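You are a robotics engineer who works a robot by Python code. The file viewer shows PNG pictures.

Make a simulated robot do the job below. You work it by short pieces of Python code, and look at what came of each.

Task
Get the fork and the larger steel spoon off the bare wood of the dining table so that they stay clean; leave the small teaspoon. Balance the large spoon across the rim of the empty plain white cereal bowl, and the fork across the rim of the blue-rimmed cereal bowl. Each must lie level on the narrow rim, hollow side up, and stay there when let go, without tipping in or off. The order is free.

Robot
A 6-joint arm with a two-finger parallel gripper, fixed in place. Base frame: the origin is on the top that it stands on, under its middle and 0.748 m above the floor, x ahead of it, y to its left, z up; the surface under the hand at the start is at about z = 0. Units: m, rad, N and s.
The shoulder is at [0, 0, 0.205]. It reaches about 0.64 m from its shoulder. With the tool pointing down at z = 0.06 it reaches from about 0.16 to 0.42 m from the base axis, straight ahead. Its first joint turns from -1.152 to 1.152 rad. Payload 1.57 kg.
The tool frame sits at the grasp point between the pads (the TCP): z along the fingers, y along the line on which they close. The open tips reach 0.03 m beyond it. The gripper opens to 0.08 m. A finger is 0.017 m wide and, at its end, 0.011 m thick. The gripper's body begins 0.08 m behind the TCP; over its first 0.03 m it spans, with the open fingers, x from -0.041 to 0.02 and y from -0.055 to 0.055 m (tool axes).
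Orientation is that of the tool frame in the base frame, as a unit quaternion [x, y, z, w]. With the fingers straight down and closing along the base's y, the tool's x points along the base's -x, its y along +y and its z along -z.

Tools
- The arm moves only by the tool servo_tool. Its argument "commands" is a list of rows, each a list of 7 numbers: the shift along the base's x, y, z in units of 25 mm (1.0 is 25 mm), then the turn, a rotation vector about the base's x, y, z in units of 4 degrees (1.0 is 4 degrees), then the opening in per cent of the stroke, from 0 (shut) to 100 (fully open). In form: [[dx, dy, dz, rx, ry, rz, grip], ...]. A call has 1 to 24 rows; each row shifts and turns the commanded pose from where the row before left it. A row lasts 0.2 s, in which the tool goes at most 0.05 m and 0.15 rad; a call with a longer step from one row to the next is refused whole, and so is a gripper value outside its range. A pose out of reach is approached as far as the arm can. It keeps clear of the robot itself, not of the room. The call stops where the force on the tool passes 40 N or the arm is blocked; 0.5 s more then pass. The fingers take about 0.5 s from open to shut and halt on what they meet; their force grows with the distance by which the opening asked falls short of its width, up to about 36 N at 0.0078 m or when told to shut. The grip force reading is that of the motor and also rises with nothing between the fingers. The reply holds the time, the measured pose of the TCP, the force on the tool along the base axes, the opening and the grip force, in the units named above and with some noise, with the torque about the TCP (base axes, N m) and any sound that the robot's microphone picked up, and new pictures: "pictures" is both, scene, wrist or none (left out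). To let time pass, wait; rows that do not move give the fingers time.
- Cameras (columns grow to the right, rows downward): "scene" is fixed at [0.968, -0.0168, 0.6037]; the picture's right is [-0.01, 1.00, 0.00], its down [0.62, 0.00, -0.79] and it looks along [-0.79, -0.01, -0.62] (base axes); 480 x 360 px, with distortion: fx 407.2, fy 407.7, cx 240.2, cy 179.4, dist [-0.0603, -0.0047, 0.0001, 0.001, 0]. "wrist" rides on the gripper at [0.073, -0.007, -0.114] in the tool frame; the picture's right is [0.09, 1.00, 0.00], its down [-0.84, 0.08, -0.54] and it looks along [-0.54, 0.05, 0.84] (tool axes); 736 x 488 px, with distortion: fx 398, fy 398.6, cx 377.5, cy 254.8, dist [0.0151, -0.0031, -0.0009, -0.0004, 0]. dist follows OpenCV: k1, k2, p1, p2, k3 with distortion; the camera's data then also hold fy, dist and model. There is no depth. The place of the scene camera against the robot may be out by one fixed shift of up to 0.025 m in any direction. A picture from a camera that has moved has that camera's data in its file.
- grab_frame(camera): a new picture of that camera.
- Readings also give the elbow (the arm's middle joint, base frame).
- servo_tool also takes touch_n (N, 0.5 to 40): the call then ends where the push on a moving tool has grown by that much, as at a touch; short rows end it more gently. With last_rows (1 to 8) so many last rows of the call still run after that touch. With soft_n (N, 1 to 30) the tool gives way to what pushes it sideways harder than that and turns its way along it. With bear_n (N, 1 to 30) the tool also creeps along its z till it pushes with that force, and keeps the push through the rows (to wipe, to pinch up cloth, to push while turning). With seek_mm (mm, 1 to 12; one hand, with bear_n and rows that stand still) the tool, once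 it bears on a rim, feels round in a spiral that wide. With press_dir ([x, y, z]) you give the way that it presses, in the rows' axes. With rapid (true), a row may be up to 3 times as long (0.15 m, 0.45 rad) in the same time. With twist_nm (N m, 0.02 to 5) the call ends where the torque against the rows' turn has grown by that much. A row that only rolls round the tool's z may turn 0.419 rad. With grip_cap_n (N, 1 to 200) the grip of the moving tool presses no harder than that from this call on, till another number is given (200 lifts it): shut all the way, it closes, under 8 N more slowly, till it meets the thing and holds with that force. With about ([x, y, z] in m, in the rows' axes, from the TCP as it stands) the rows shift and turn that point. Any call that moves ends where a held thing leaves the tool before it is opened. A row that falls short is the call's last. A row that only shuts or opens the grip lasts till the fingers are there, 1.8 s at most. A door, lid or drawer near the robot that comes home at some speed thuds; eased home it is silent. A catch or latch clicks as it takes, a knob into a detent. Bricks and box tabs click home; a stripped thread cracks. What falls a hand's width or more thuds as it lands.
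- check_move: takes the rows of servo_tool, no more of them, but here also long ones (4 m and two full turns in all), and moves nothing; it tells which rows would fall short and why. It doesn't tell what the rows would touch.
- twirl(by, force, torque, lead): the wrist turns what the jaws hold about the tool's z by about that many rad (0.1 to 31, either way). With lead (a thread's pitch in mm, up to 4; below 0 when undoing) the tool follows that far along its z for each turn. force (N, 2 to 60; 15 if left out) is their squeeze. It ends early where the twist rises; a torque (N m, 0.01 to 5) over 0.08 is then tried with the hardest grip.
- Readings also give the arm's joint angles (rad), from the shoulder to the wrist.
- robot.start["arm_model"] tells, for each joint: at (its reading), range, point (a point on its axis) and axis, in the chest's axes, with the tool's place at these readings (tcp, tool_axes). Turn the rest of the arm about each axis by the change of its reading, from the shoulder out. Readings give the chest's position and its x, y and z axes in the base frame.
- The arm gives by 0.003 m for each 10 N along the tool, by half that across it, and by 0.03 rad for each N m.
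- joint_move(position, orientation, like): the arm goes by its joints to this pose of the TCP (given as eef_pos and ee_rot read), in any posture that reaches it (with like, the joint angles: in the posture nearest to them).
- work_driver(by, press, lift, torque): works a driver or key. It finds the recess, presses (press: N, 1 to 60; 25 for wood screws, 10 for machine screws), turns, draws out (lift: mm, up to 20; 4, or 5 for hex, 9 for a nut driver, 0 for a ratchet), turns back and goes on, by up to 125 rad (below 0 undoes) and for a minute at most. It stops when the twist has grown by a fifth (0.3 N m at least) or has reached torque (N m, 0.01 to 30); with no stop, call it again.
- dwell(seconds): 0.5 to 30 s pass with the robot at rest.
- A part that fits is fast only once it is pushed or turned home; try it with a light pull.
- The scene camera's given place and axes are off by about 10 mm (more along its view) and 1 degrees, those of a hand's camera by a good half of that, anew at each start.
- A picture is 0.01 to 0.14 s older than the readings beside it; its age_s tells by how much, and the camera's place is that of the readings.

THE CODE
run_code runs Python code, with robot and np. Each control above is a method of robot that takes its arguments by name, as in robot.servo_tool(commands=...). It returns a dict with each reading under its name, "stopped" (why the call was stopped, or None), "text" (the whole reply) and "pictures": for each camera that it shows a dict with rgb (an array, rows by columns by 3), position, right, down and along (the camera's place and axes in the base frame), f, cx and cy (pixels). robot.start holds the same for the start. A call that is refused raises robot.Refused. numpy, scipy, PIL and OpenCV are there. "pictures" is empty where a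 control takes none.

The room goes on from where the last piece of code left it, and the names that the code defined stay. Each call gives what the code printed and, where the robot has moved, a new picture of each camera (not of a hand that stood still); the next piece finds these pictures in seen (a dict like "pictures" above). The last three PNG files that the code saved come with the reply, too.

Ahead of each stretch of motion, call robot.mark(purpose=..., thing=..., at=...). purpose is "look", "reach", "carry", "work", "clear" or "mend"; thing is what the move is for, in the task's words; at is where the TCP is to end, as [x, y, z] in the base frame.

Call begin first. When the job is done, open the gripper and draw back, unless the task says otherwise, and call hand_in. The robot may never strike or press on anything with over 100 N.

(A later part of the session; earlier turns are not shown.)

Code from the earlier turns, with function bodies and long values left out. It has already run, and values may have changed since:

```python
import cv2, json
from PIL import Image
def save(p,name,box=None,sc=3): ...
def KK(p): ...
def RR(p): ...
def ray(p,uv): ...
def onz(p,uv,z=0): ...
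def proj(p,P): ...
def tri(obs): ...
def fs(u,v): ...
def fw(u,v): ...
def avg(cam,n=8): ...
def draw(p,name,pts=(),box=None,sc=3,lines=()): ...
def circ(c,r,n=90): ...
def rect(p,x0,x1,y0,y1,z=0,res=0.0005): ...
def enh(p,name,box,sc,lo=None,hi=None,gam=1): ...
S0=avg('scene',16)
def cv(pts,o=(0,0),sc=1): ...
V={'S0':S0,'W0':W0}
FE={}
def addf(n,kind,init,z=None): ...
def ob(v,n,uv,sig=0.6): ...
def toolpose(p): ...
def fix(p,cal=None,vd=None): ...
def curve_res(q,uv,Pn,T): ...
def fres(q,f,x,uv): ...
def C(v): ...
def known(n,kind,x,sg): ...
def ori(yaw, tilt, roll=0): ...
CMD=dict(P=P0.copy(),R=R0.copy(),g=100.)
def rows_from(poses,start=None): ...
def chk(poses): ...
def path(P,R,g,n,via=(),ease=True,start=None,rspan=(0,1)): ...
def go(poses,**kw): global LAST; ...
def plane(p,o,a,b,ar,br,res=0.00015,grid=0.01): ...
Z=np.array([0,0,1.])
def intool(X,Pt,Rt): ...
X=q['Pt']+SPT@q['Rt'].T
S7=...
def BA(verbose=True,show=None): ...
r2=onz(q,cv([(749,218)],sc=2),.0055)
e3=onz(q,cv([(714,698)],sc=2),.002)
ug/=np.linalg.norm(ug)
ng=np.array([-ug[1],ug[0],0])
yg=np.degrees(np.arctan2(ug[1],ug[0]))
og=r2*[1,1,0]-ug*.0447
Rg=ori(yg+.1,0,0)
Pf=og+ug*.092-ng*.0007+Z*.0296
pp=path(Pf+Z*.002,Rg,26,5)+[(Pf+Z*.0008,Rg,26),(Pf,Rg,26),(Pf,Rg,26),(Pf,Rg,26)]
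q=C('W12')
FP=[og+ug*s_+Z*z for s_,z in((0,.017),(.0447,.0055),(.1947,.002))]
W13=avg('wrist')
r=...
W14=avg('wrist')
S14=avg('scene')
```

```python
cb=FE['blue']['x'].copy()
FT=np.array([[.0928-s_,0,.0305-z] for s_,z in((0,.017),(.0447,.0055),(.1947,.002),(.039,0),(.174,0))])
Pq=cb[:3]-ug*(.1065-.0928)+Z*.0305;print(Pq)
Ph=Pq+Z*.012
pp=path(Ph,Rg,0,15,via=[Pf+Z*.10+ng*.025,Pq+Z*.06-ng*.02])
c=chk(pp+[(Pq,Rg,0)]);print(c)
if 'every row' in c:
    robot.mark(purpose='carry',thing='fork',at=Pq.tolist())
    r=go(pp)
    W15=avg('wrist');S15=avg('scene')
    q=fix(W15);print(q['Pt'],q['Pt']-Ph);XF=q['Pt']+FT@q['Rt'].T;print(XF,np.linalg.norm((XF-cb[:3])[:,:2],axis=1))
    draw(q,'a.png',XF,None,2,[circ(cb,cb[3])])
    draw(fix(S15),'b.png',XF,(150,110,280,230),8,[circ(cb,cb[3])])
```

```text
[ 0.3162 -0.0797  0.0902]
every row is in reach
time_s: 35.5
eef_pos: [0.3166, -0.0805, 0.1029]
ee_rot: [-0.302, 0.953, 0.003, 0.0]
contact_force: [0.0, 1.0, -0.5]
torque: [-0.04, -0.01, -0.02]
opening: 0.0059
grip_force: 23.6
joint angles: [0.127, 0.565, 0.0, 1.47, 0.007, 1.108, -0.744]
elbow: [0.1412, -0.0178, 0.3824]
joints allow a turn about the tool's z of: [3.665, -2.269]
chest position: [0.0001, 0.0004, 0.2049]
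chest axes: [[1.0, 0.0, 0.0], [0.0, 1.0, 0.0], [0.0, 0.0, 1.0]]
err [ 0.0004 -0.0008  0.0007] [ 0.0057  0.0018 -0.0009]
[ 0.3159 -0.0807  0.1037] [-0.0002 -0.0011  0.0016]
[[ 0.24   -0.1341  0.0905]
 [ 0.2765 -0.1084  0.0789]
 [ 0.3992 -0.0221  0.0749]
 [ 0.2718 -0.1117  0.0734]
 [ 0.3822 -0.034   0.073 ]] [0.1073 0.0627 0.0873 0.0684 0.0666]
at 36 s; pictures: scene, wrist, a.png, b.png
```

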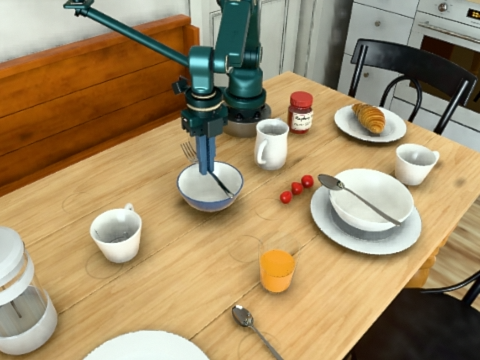

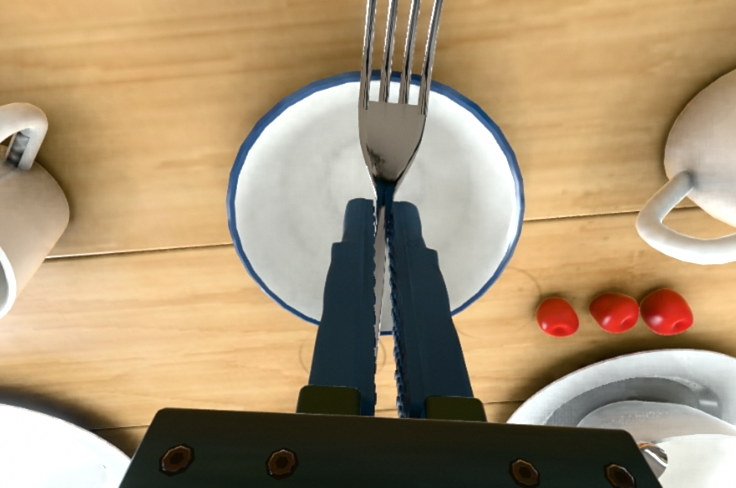

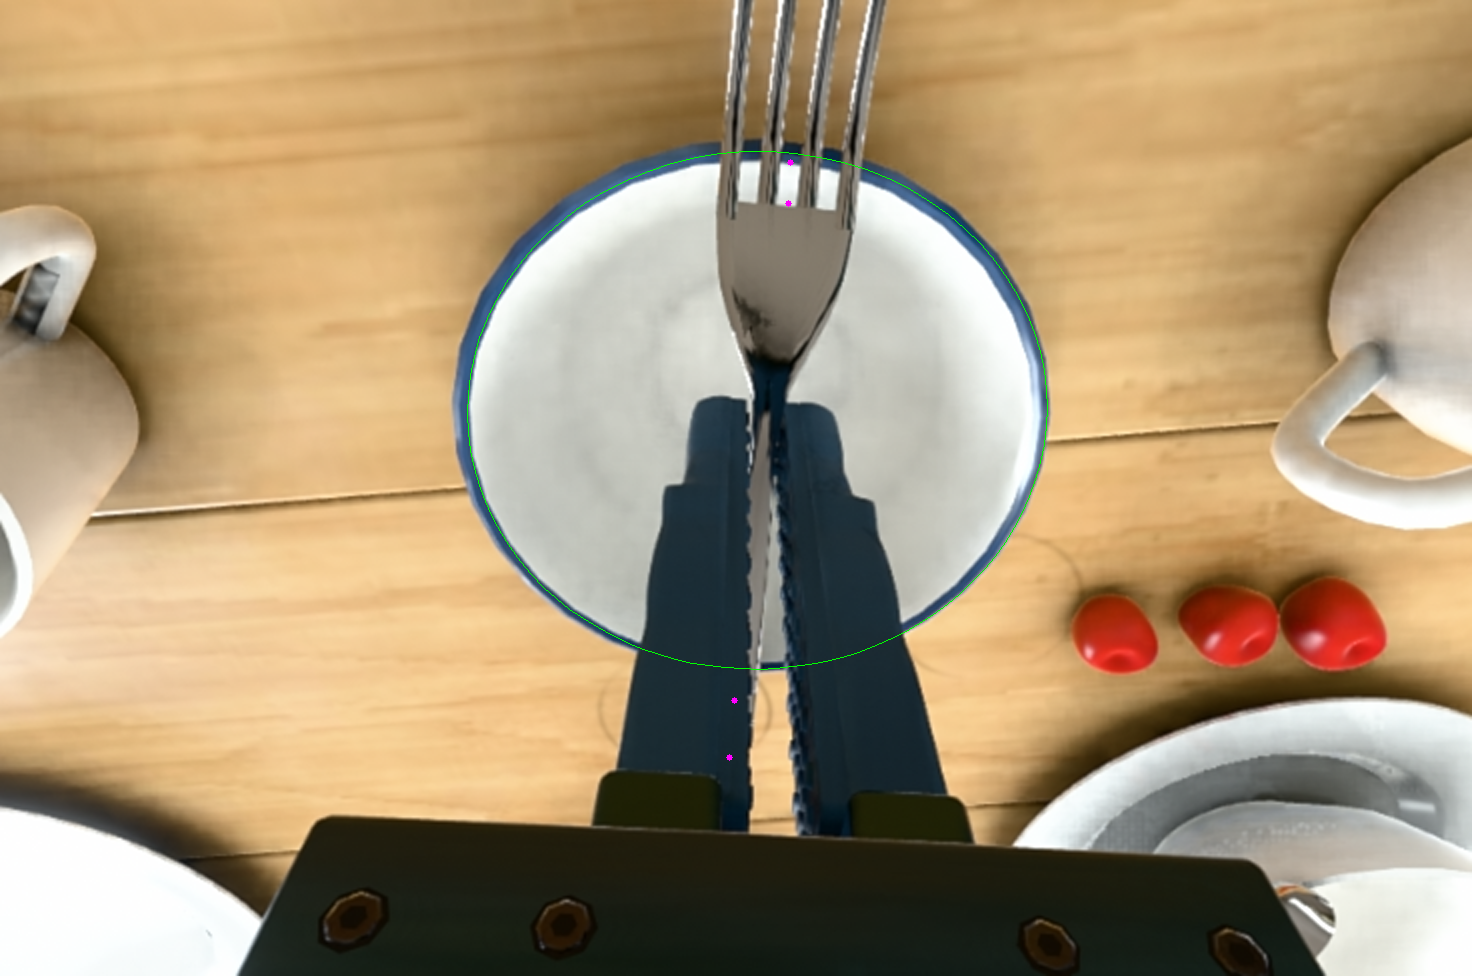

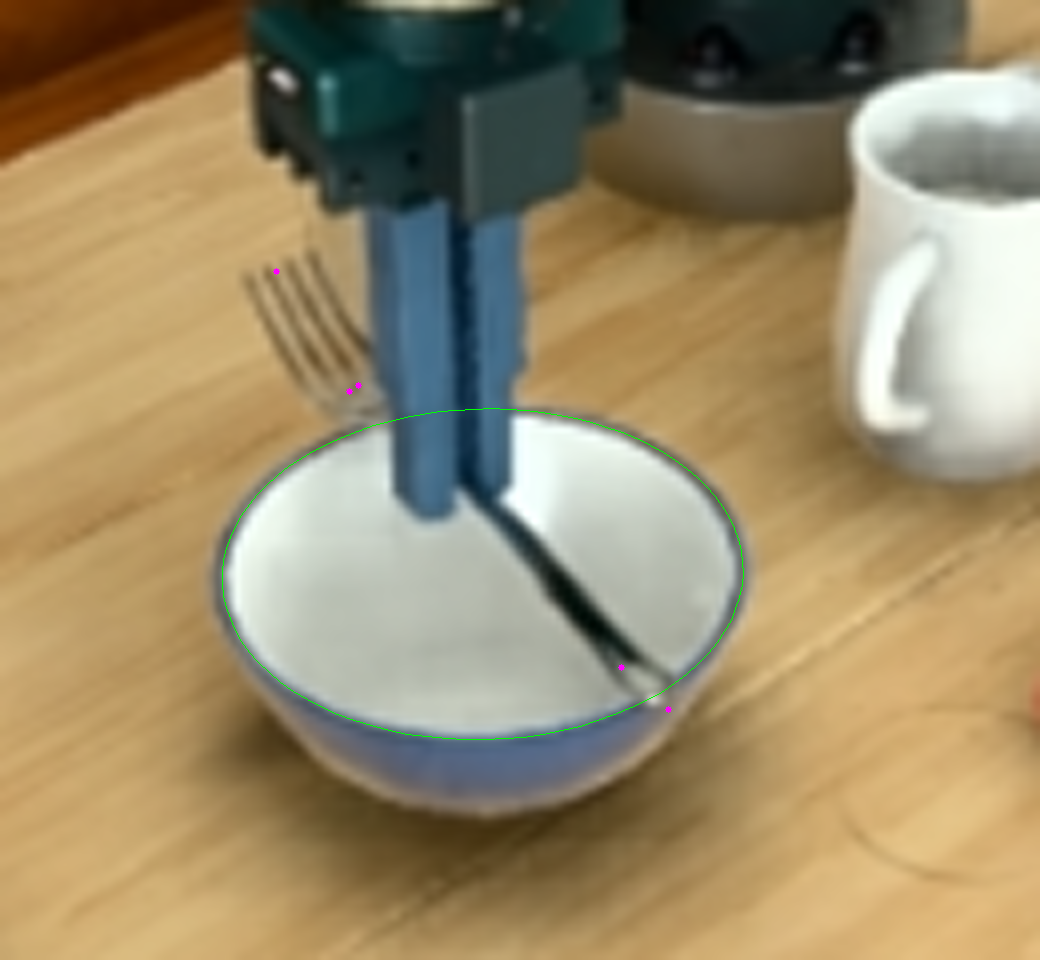

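```python
robot.mark(purpose='carry',thing='fork',at=Pq.tolist())
zs=[.0995,.0962,.0938,.0922,.0911,.0903,.0897,.0891,.0886,.0881]
pp=[(np.array([Pq[0],Pq[1],z]),Rg,0) for z in zs];pp+=[pp[-1]]*2
r=go(pp,touch_n=1.2)
W16=avg('wrist');S16=avg('scene')
q=fix(W16);print(q['Pt']);XF=q['Pt']+FT@q['Rt'].T;print(XF,np.linalg.norm((XF-cb[:3])[:,:2],axis=1))
draw(q,'a.png',XF,(200,0,560,400),3,[circ(cb,cb[3])])
draw(fix(S16),'b.png',XF,(150,110,280,230),8,[circ(cb,cb[3])])
```

```text
time_s: 37.8
eef_pos: [0.3161, -0.0776, 0.0908]
ee_rot: [-0.303, 0.953, 0.002, 0.001]
contact_force: [0.3, -0.2, 0.3]
torque: [0.01, 0.03, 0.01]
opening: 0.0059
grip_force: 23.2
joint angles: [0.126, 0.585, 0.0, 1.506, 0.007, 1.054, -0.744]
elbow: [0.145, -0.0165, 0.3809]
joints allow a turn about the tool's z of: [3.665, -2.269]
chest position: [0.0001, 0.0004, 0.2049]
chest axes: [[1.0, 0.0, 0.0], [0.0, 1.0, 0.0], [0.0, 0.0, 1.0]]
stopped in row 9: the force on the tool changed by as much as was asked; the commanded pose now lies on the row's line, as far along as the tool got
err [-0.0001  0.0021  0.0027] [ 0.0044 -0.0007  0.001 ]
[ 0.3152 -0.0798  0.0915]
[[ 0.2393 -0.1332  0.078 ]
 [ 0.2759 -0.1074  0.0665]
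 [ 0.3985 -0.0211  0.0631]
 [ 0.2712 -0.1107  0.061 ]
 [ 0.3816 -0.033   0.0611]] [0.1073 0.0626 0.0874 0.0683 0.0667]
at 38 s; pictures: scene, wrist, a.png, b.png
```

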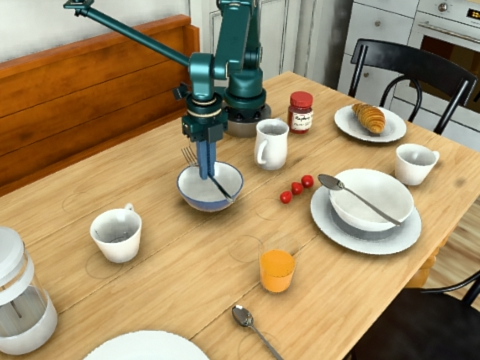

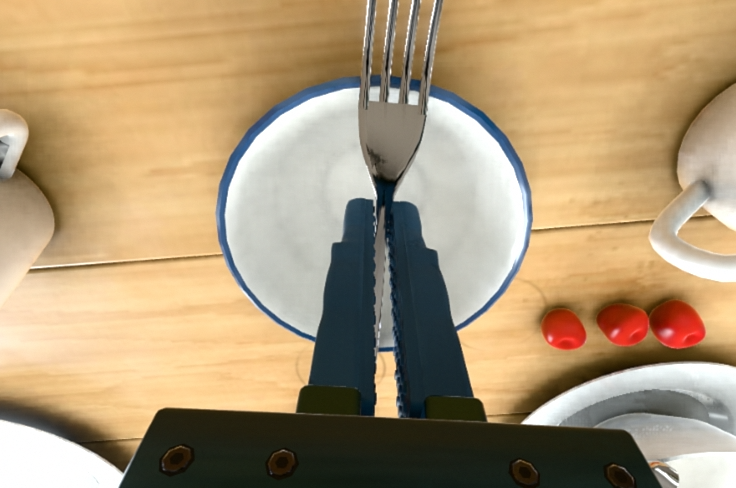

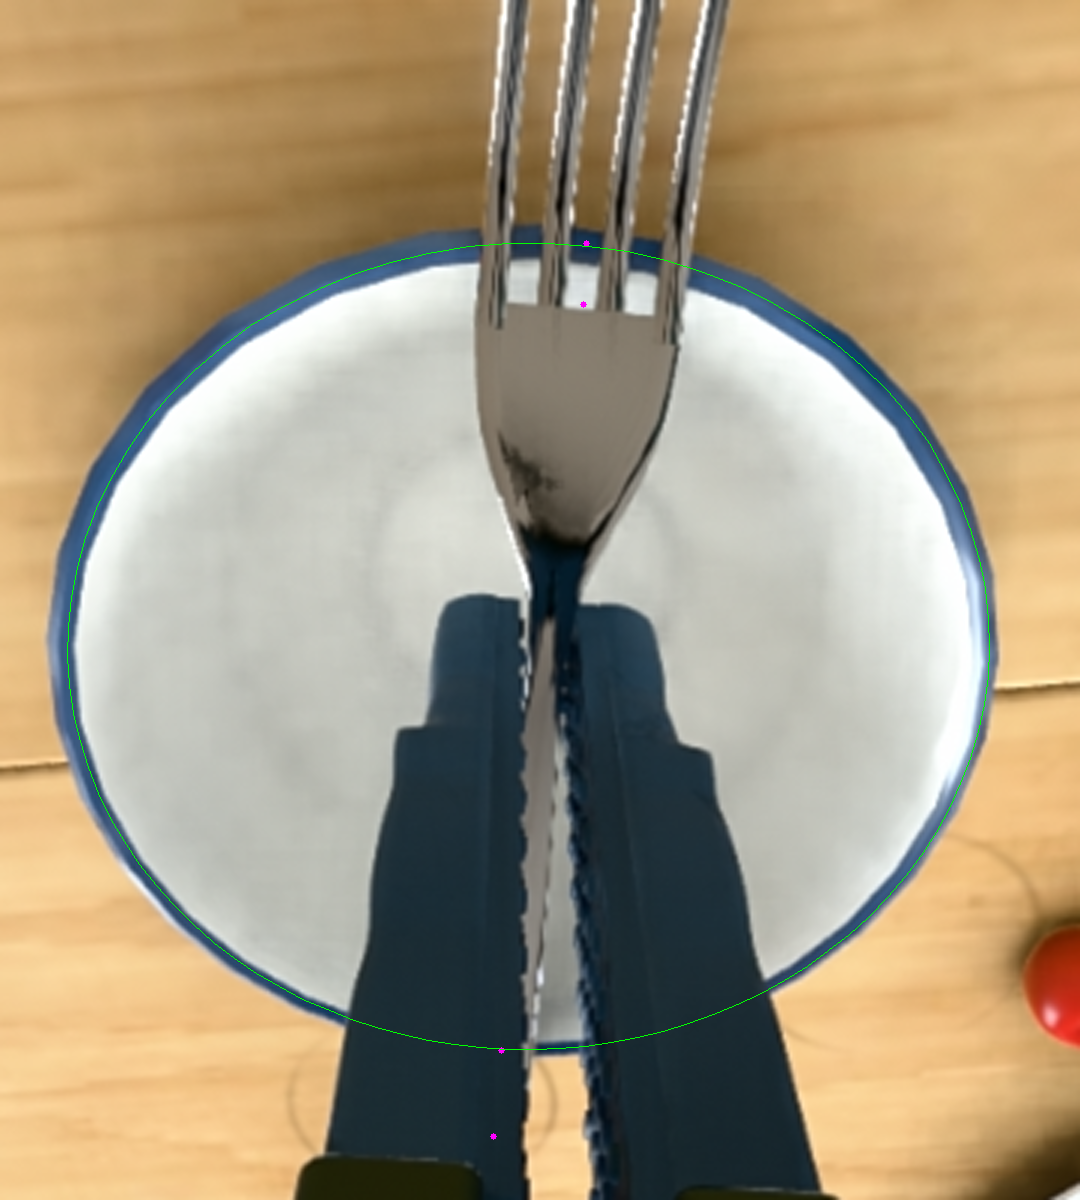

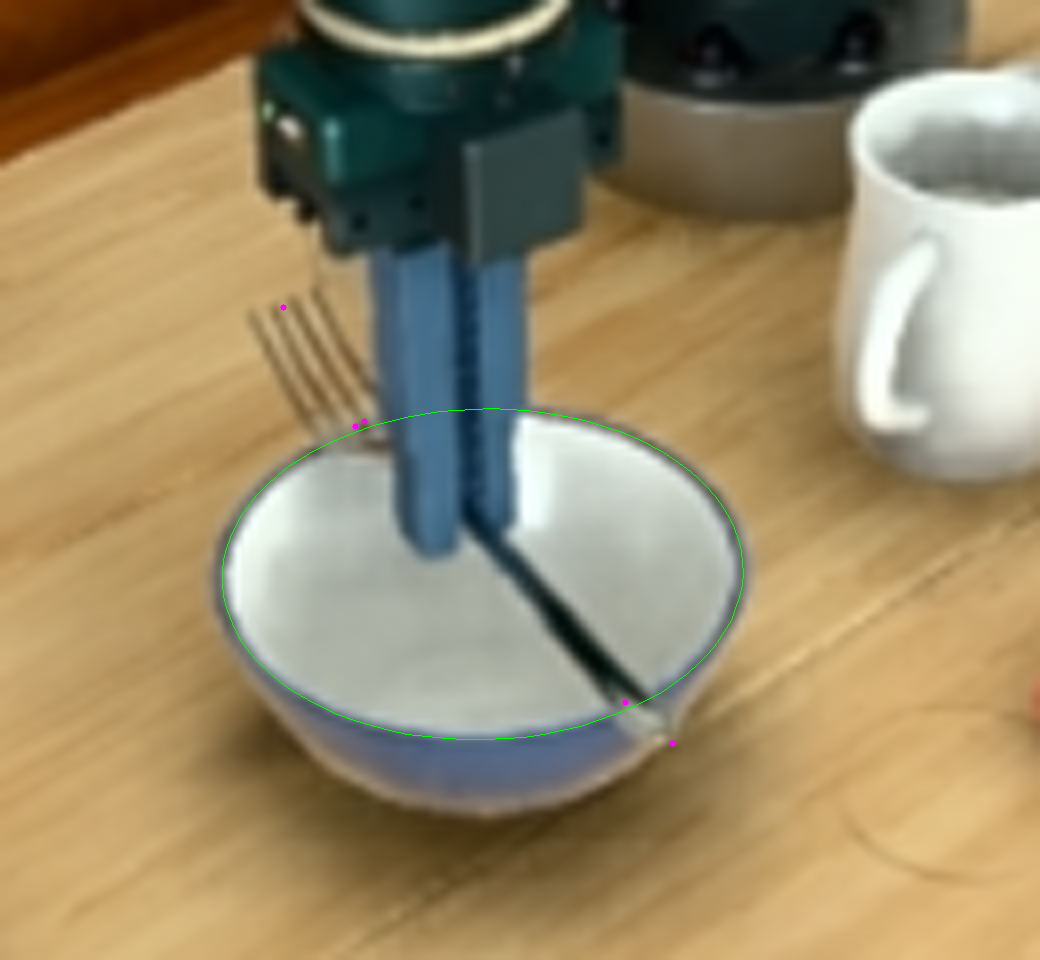

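```python
CMD['P'][2]=.0900;Pn=CMD['P'].copy()
robot.mark(purpose='clear',thing='fork',at=Pn.tolist())
r=go([(Pn,Rg,g_) for g_ in(12,18,30,45)])
W17=avg('wrist');S17=avg('scene')
draw(fix(W17),'a.png',XF,(200,0,560,400),3,[circ(cb,cb[3])])
draw(fix(S17),'b.png',XF,(150,110,280,230),8,[circ(cb,cb[3])])
```

```text
time_s: 38.8
eef_pos: [0.3161, -0.0776, 0.0907]
ee_rot: [-0.304, 0.953, 0.004, 0.0]
contact_force: [0.8, 0.1, 1.1]
mean force: [0.08, 0.06, 0.1]
torque: [0.02, 0.0, 0.02]
opening: 0.0356
grip_force: 0.2
joint angles: [0.126, 0.585, 0.0, 1.506, 0.007, 1.054, -0.744]
elbow: [0.145, -0.0165, 0.3809]
joints allow a turn about the tool's z of: [3.665, -2.269]
chest position: [0.0001, 0.0004, 0.2049]
chest axes: [[1.0, 0.0, 0.0], [0.0, 1.0, 0.0], [0.0, 0.0, 1.0]]
err [-0.0001  0.0021  0.0007] [0.0076 0.0024 0.0029]
at 39 s; pictures: scene, wrist, a.png, b.png
```

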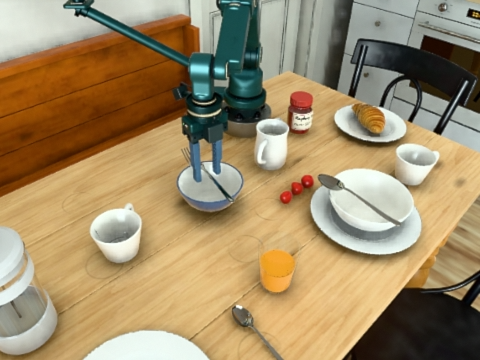

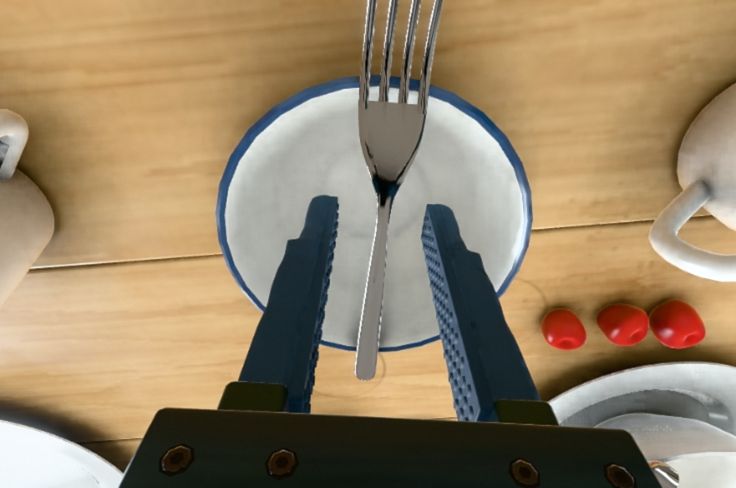

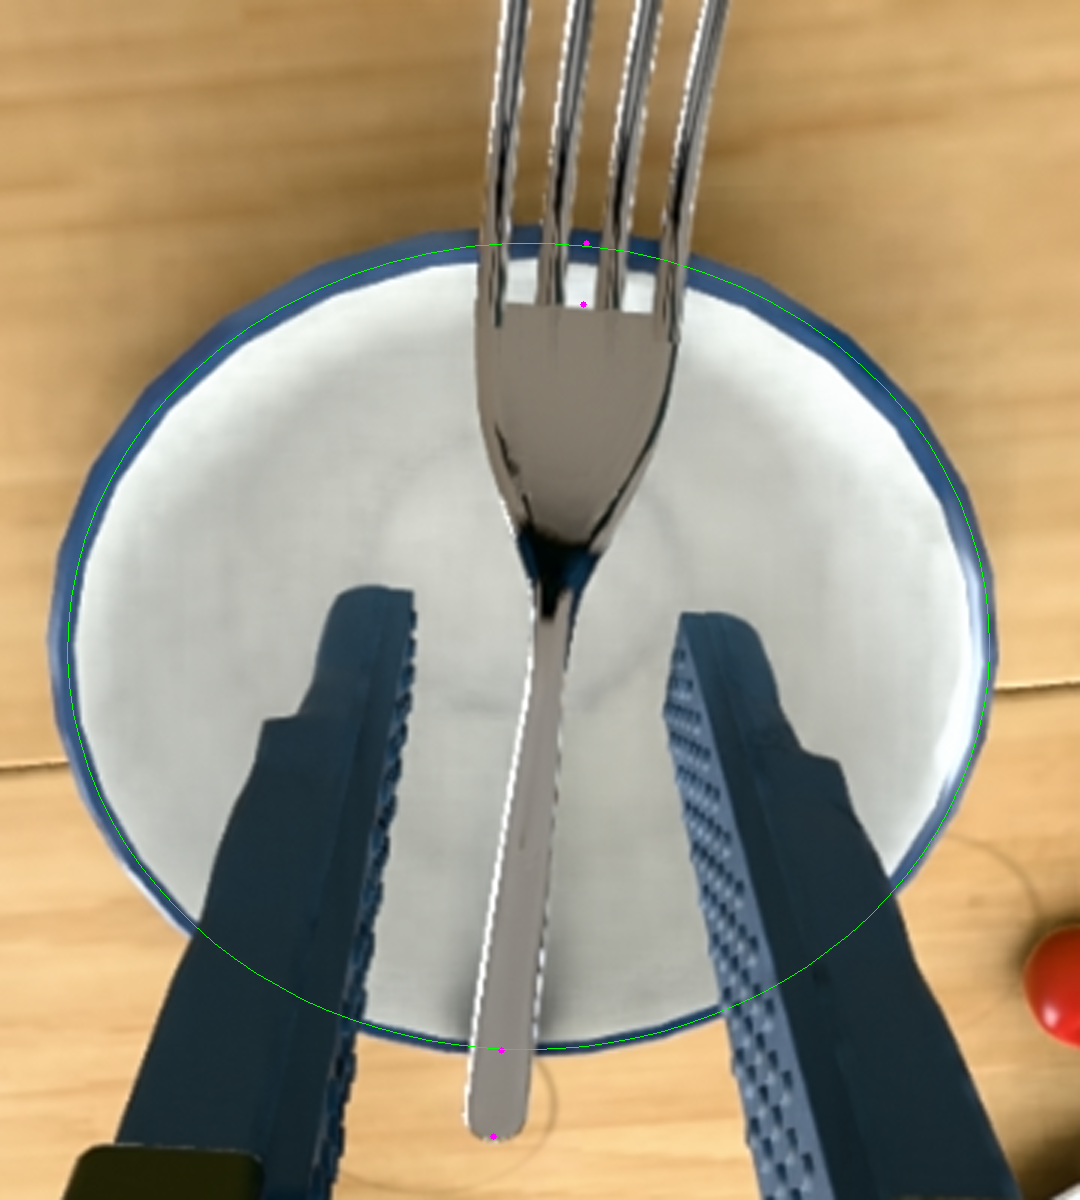

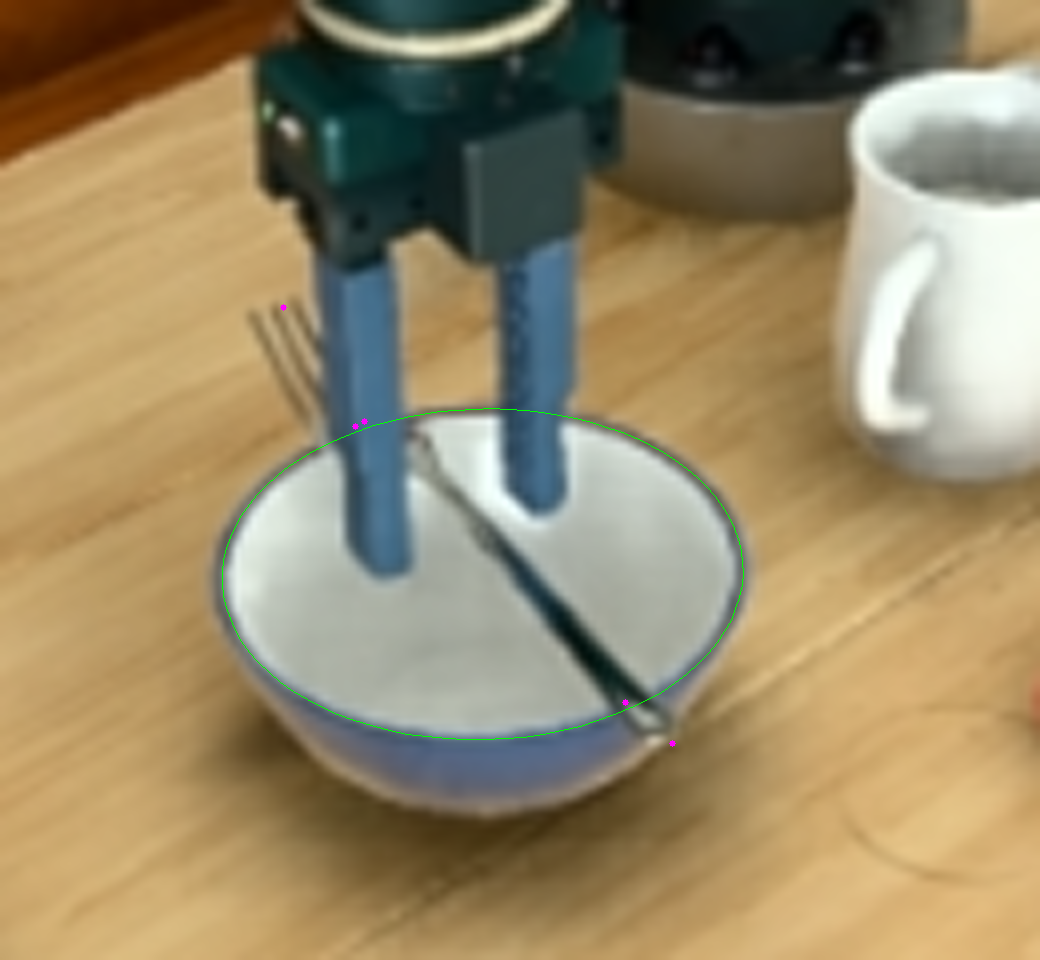

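```python
Pe=Pn+Z*.13-ug*.04
robot.mark(purpose='clear',thing='fork',at=Pe.tolist())
r=go(path(Pe,Rg,100,7,via=[Pn+Z*.08]))
W18=avg('wrist');S18=avg('scene')
draw(fix(W18),'a.png',XF,None,2)
draw(fix(S18),'b.png',list(XF)+list(X),(150,110,440,280),5)
def nrm(p): a=p['rgb'];return a/a.mean((0,1))*128
d0=np.abs(nrm(S18)-nrm(S0)).mean(2);d1=np.abs(nrm(S18)-nrm(S7)).mean(2)
save(np.clip(np.vstack([d0,d1])*4,0,255),'c.png',sc=2)
```

```text
time_s: 40.7
eef_pos: [0.2831, -0.1027, 0.2239]
ee_rot: [-0.302, 0.953, 0.002, 0.002]
contact_force: [-0.1, -0.4, 0.4]
torque: [-0.02, 0.01, 0.03]
opening: 0.0797
grip_force: 0.2
joint angles: [0.22, 0.384, 0.0, 1.148, 0.009, 1.606, -0.834]
elbow: [0.1041, -0.0226, 0.4099]
joints allow a turn about the tool's z of: [3.84, -2.094]
chest position: [0.0001, 0.0004, 0.2049]
chest axes: [[1.0, 0.0, 0.0], [0.0, 1.0, 0.0], [0.0, 0.0, 1.0]]
err [-0.0004 -0.      0.0039] [ 0.005  -0.0026 -0.0009]
at 41 s; pictures: scene, wrist, a.png, b.png, c.png
```

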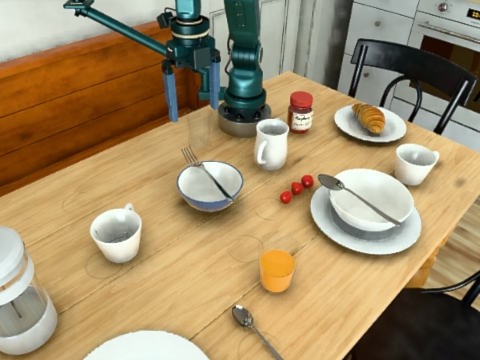

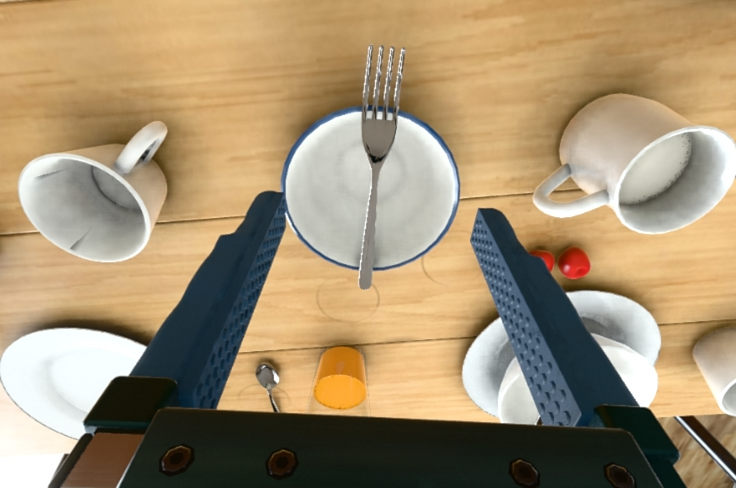

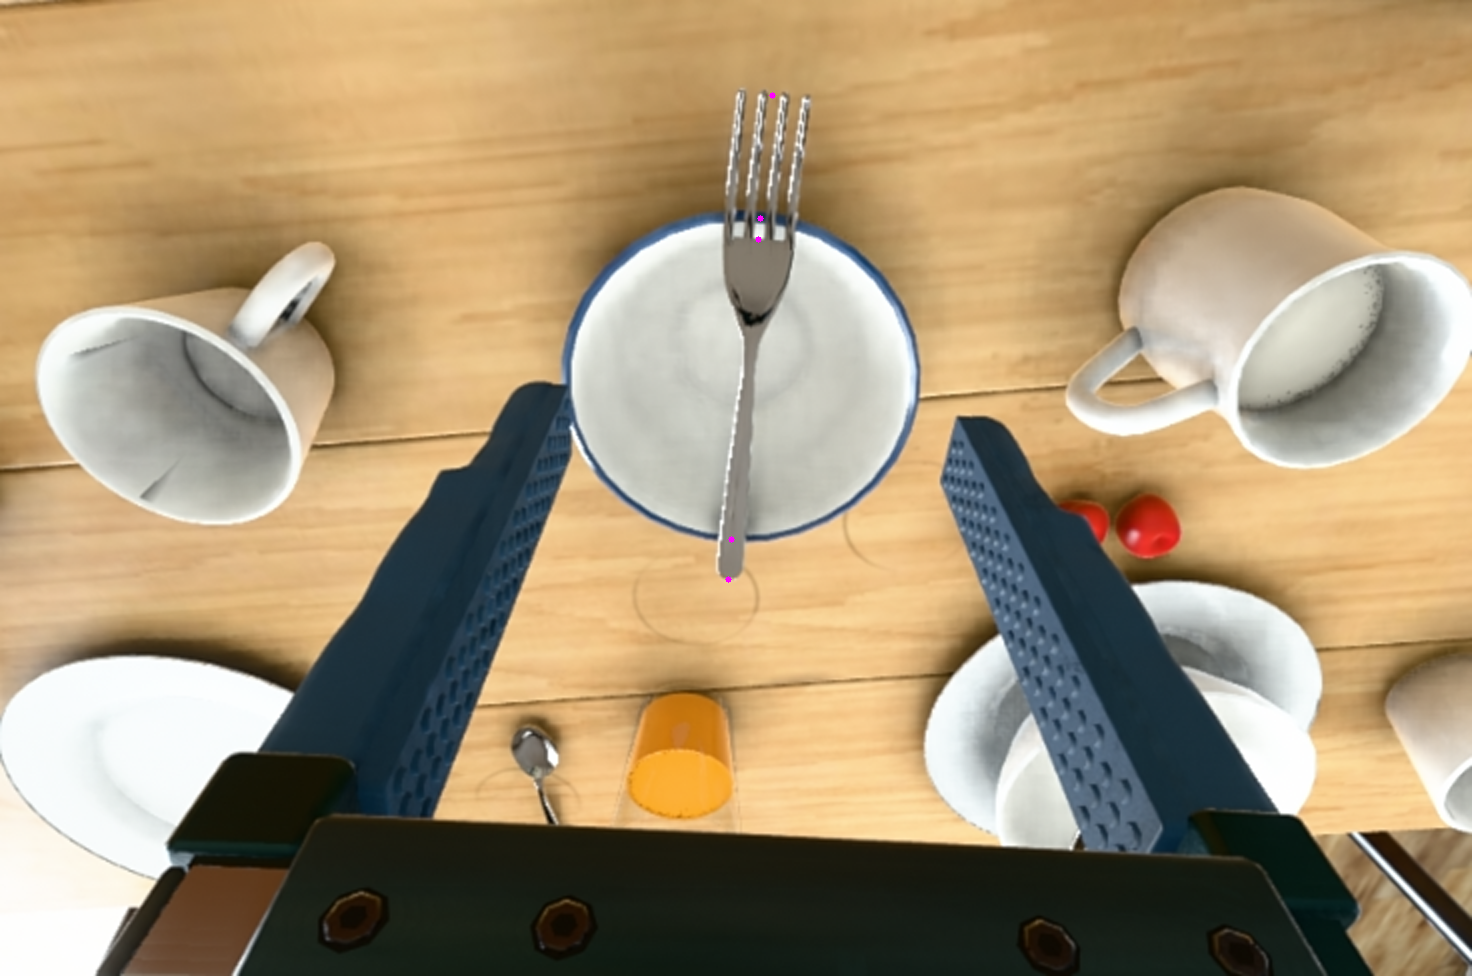

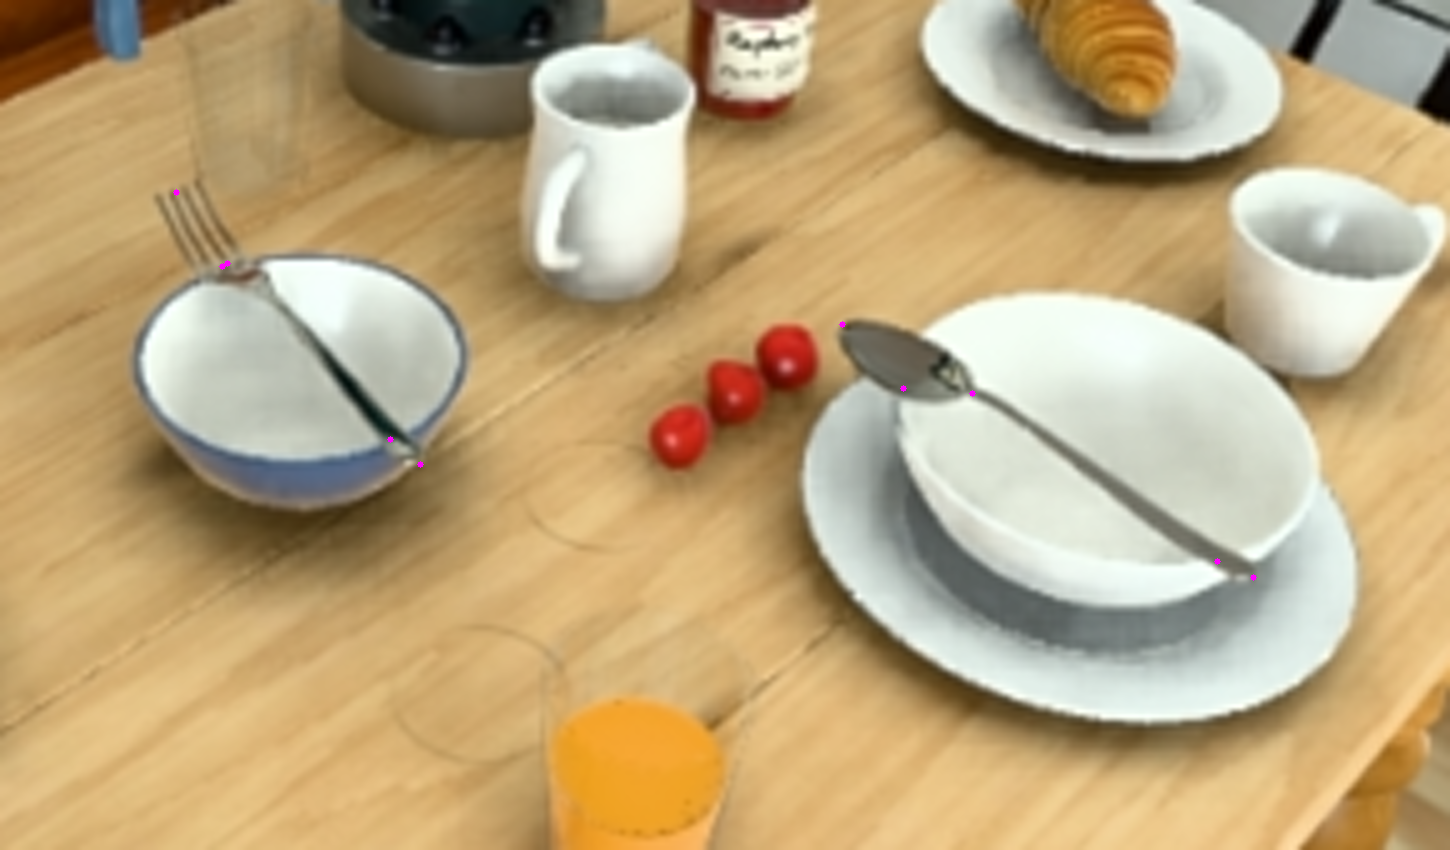

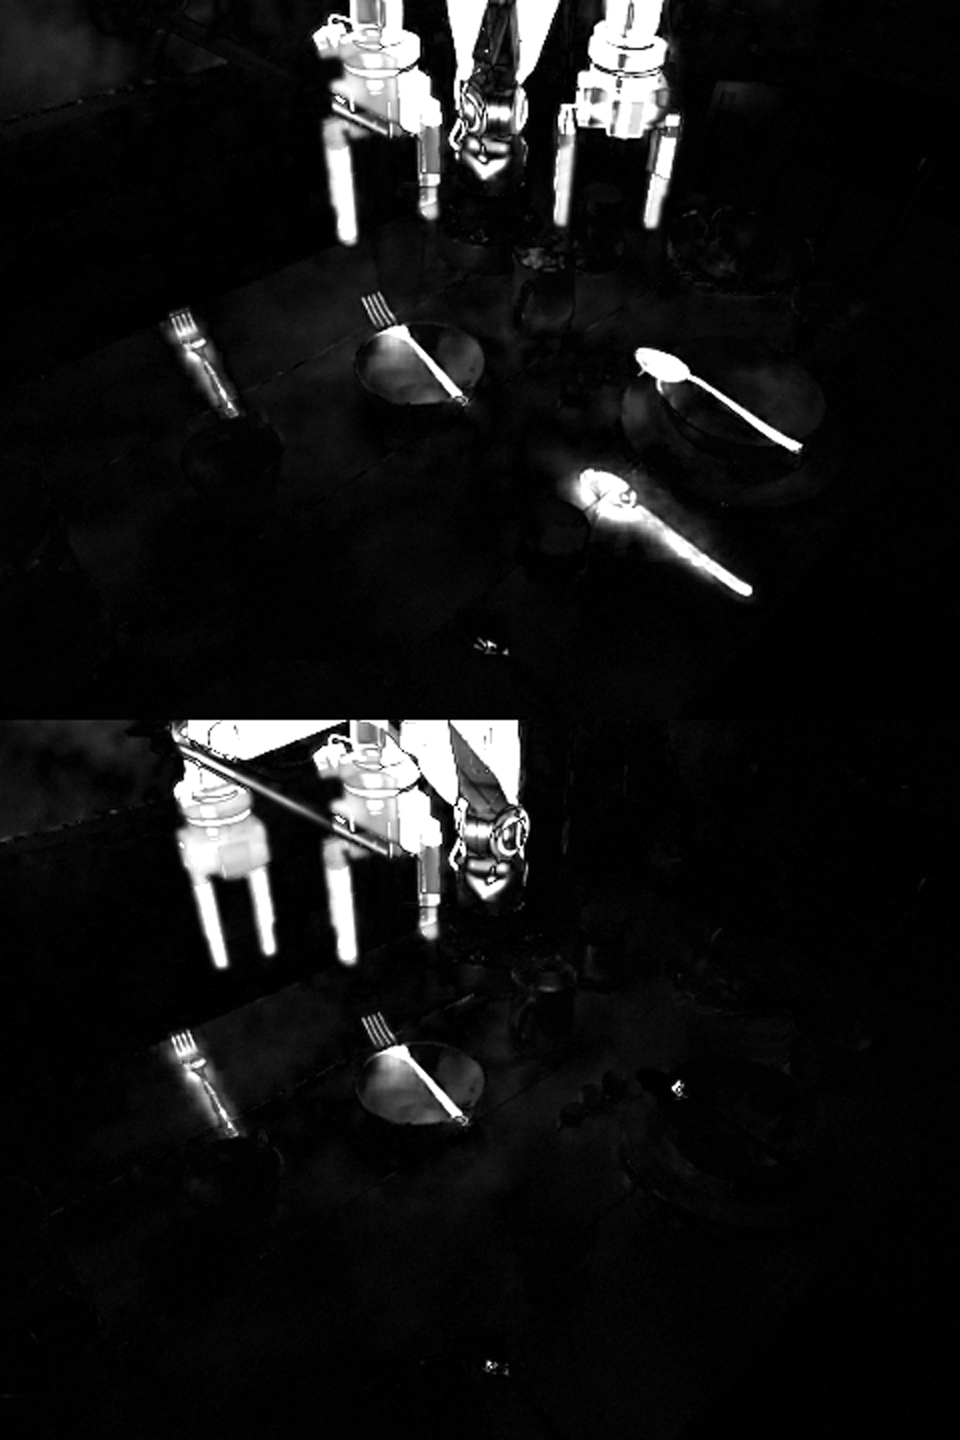

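Request:
hand_in()

```text
Handed in.
```

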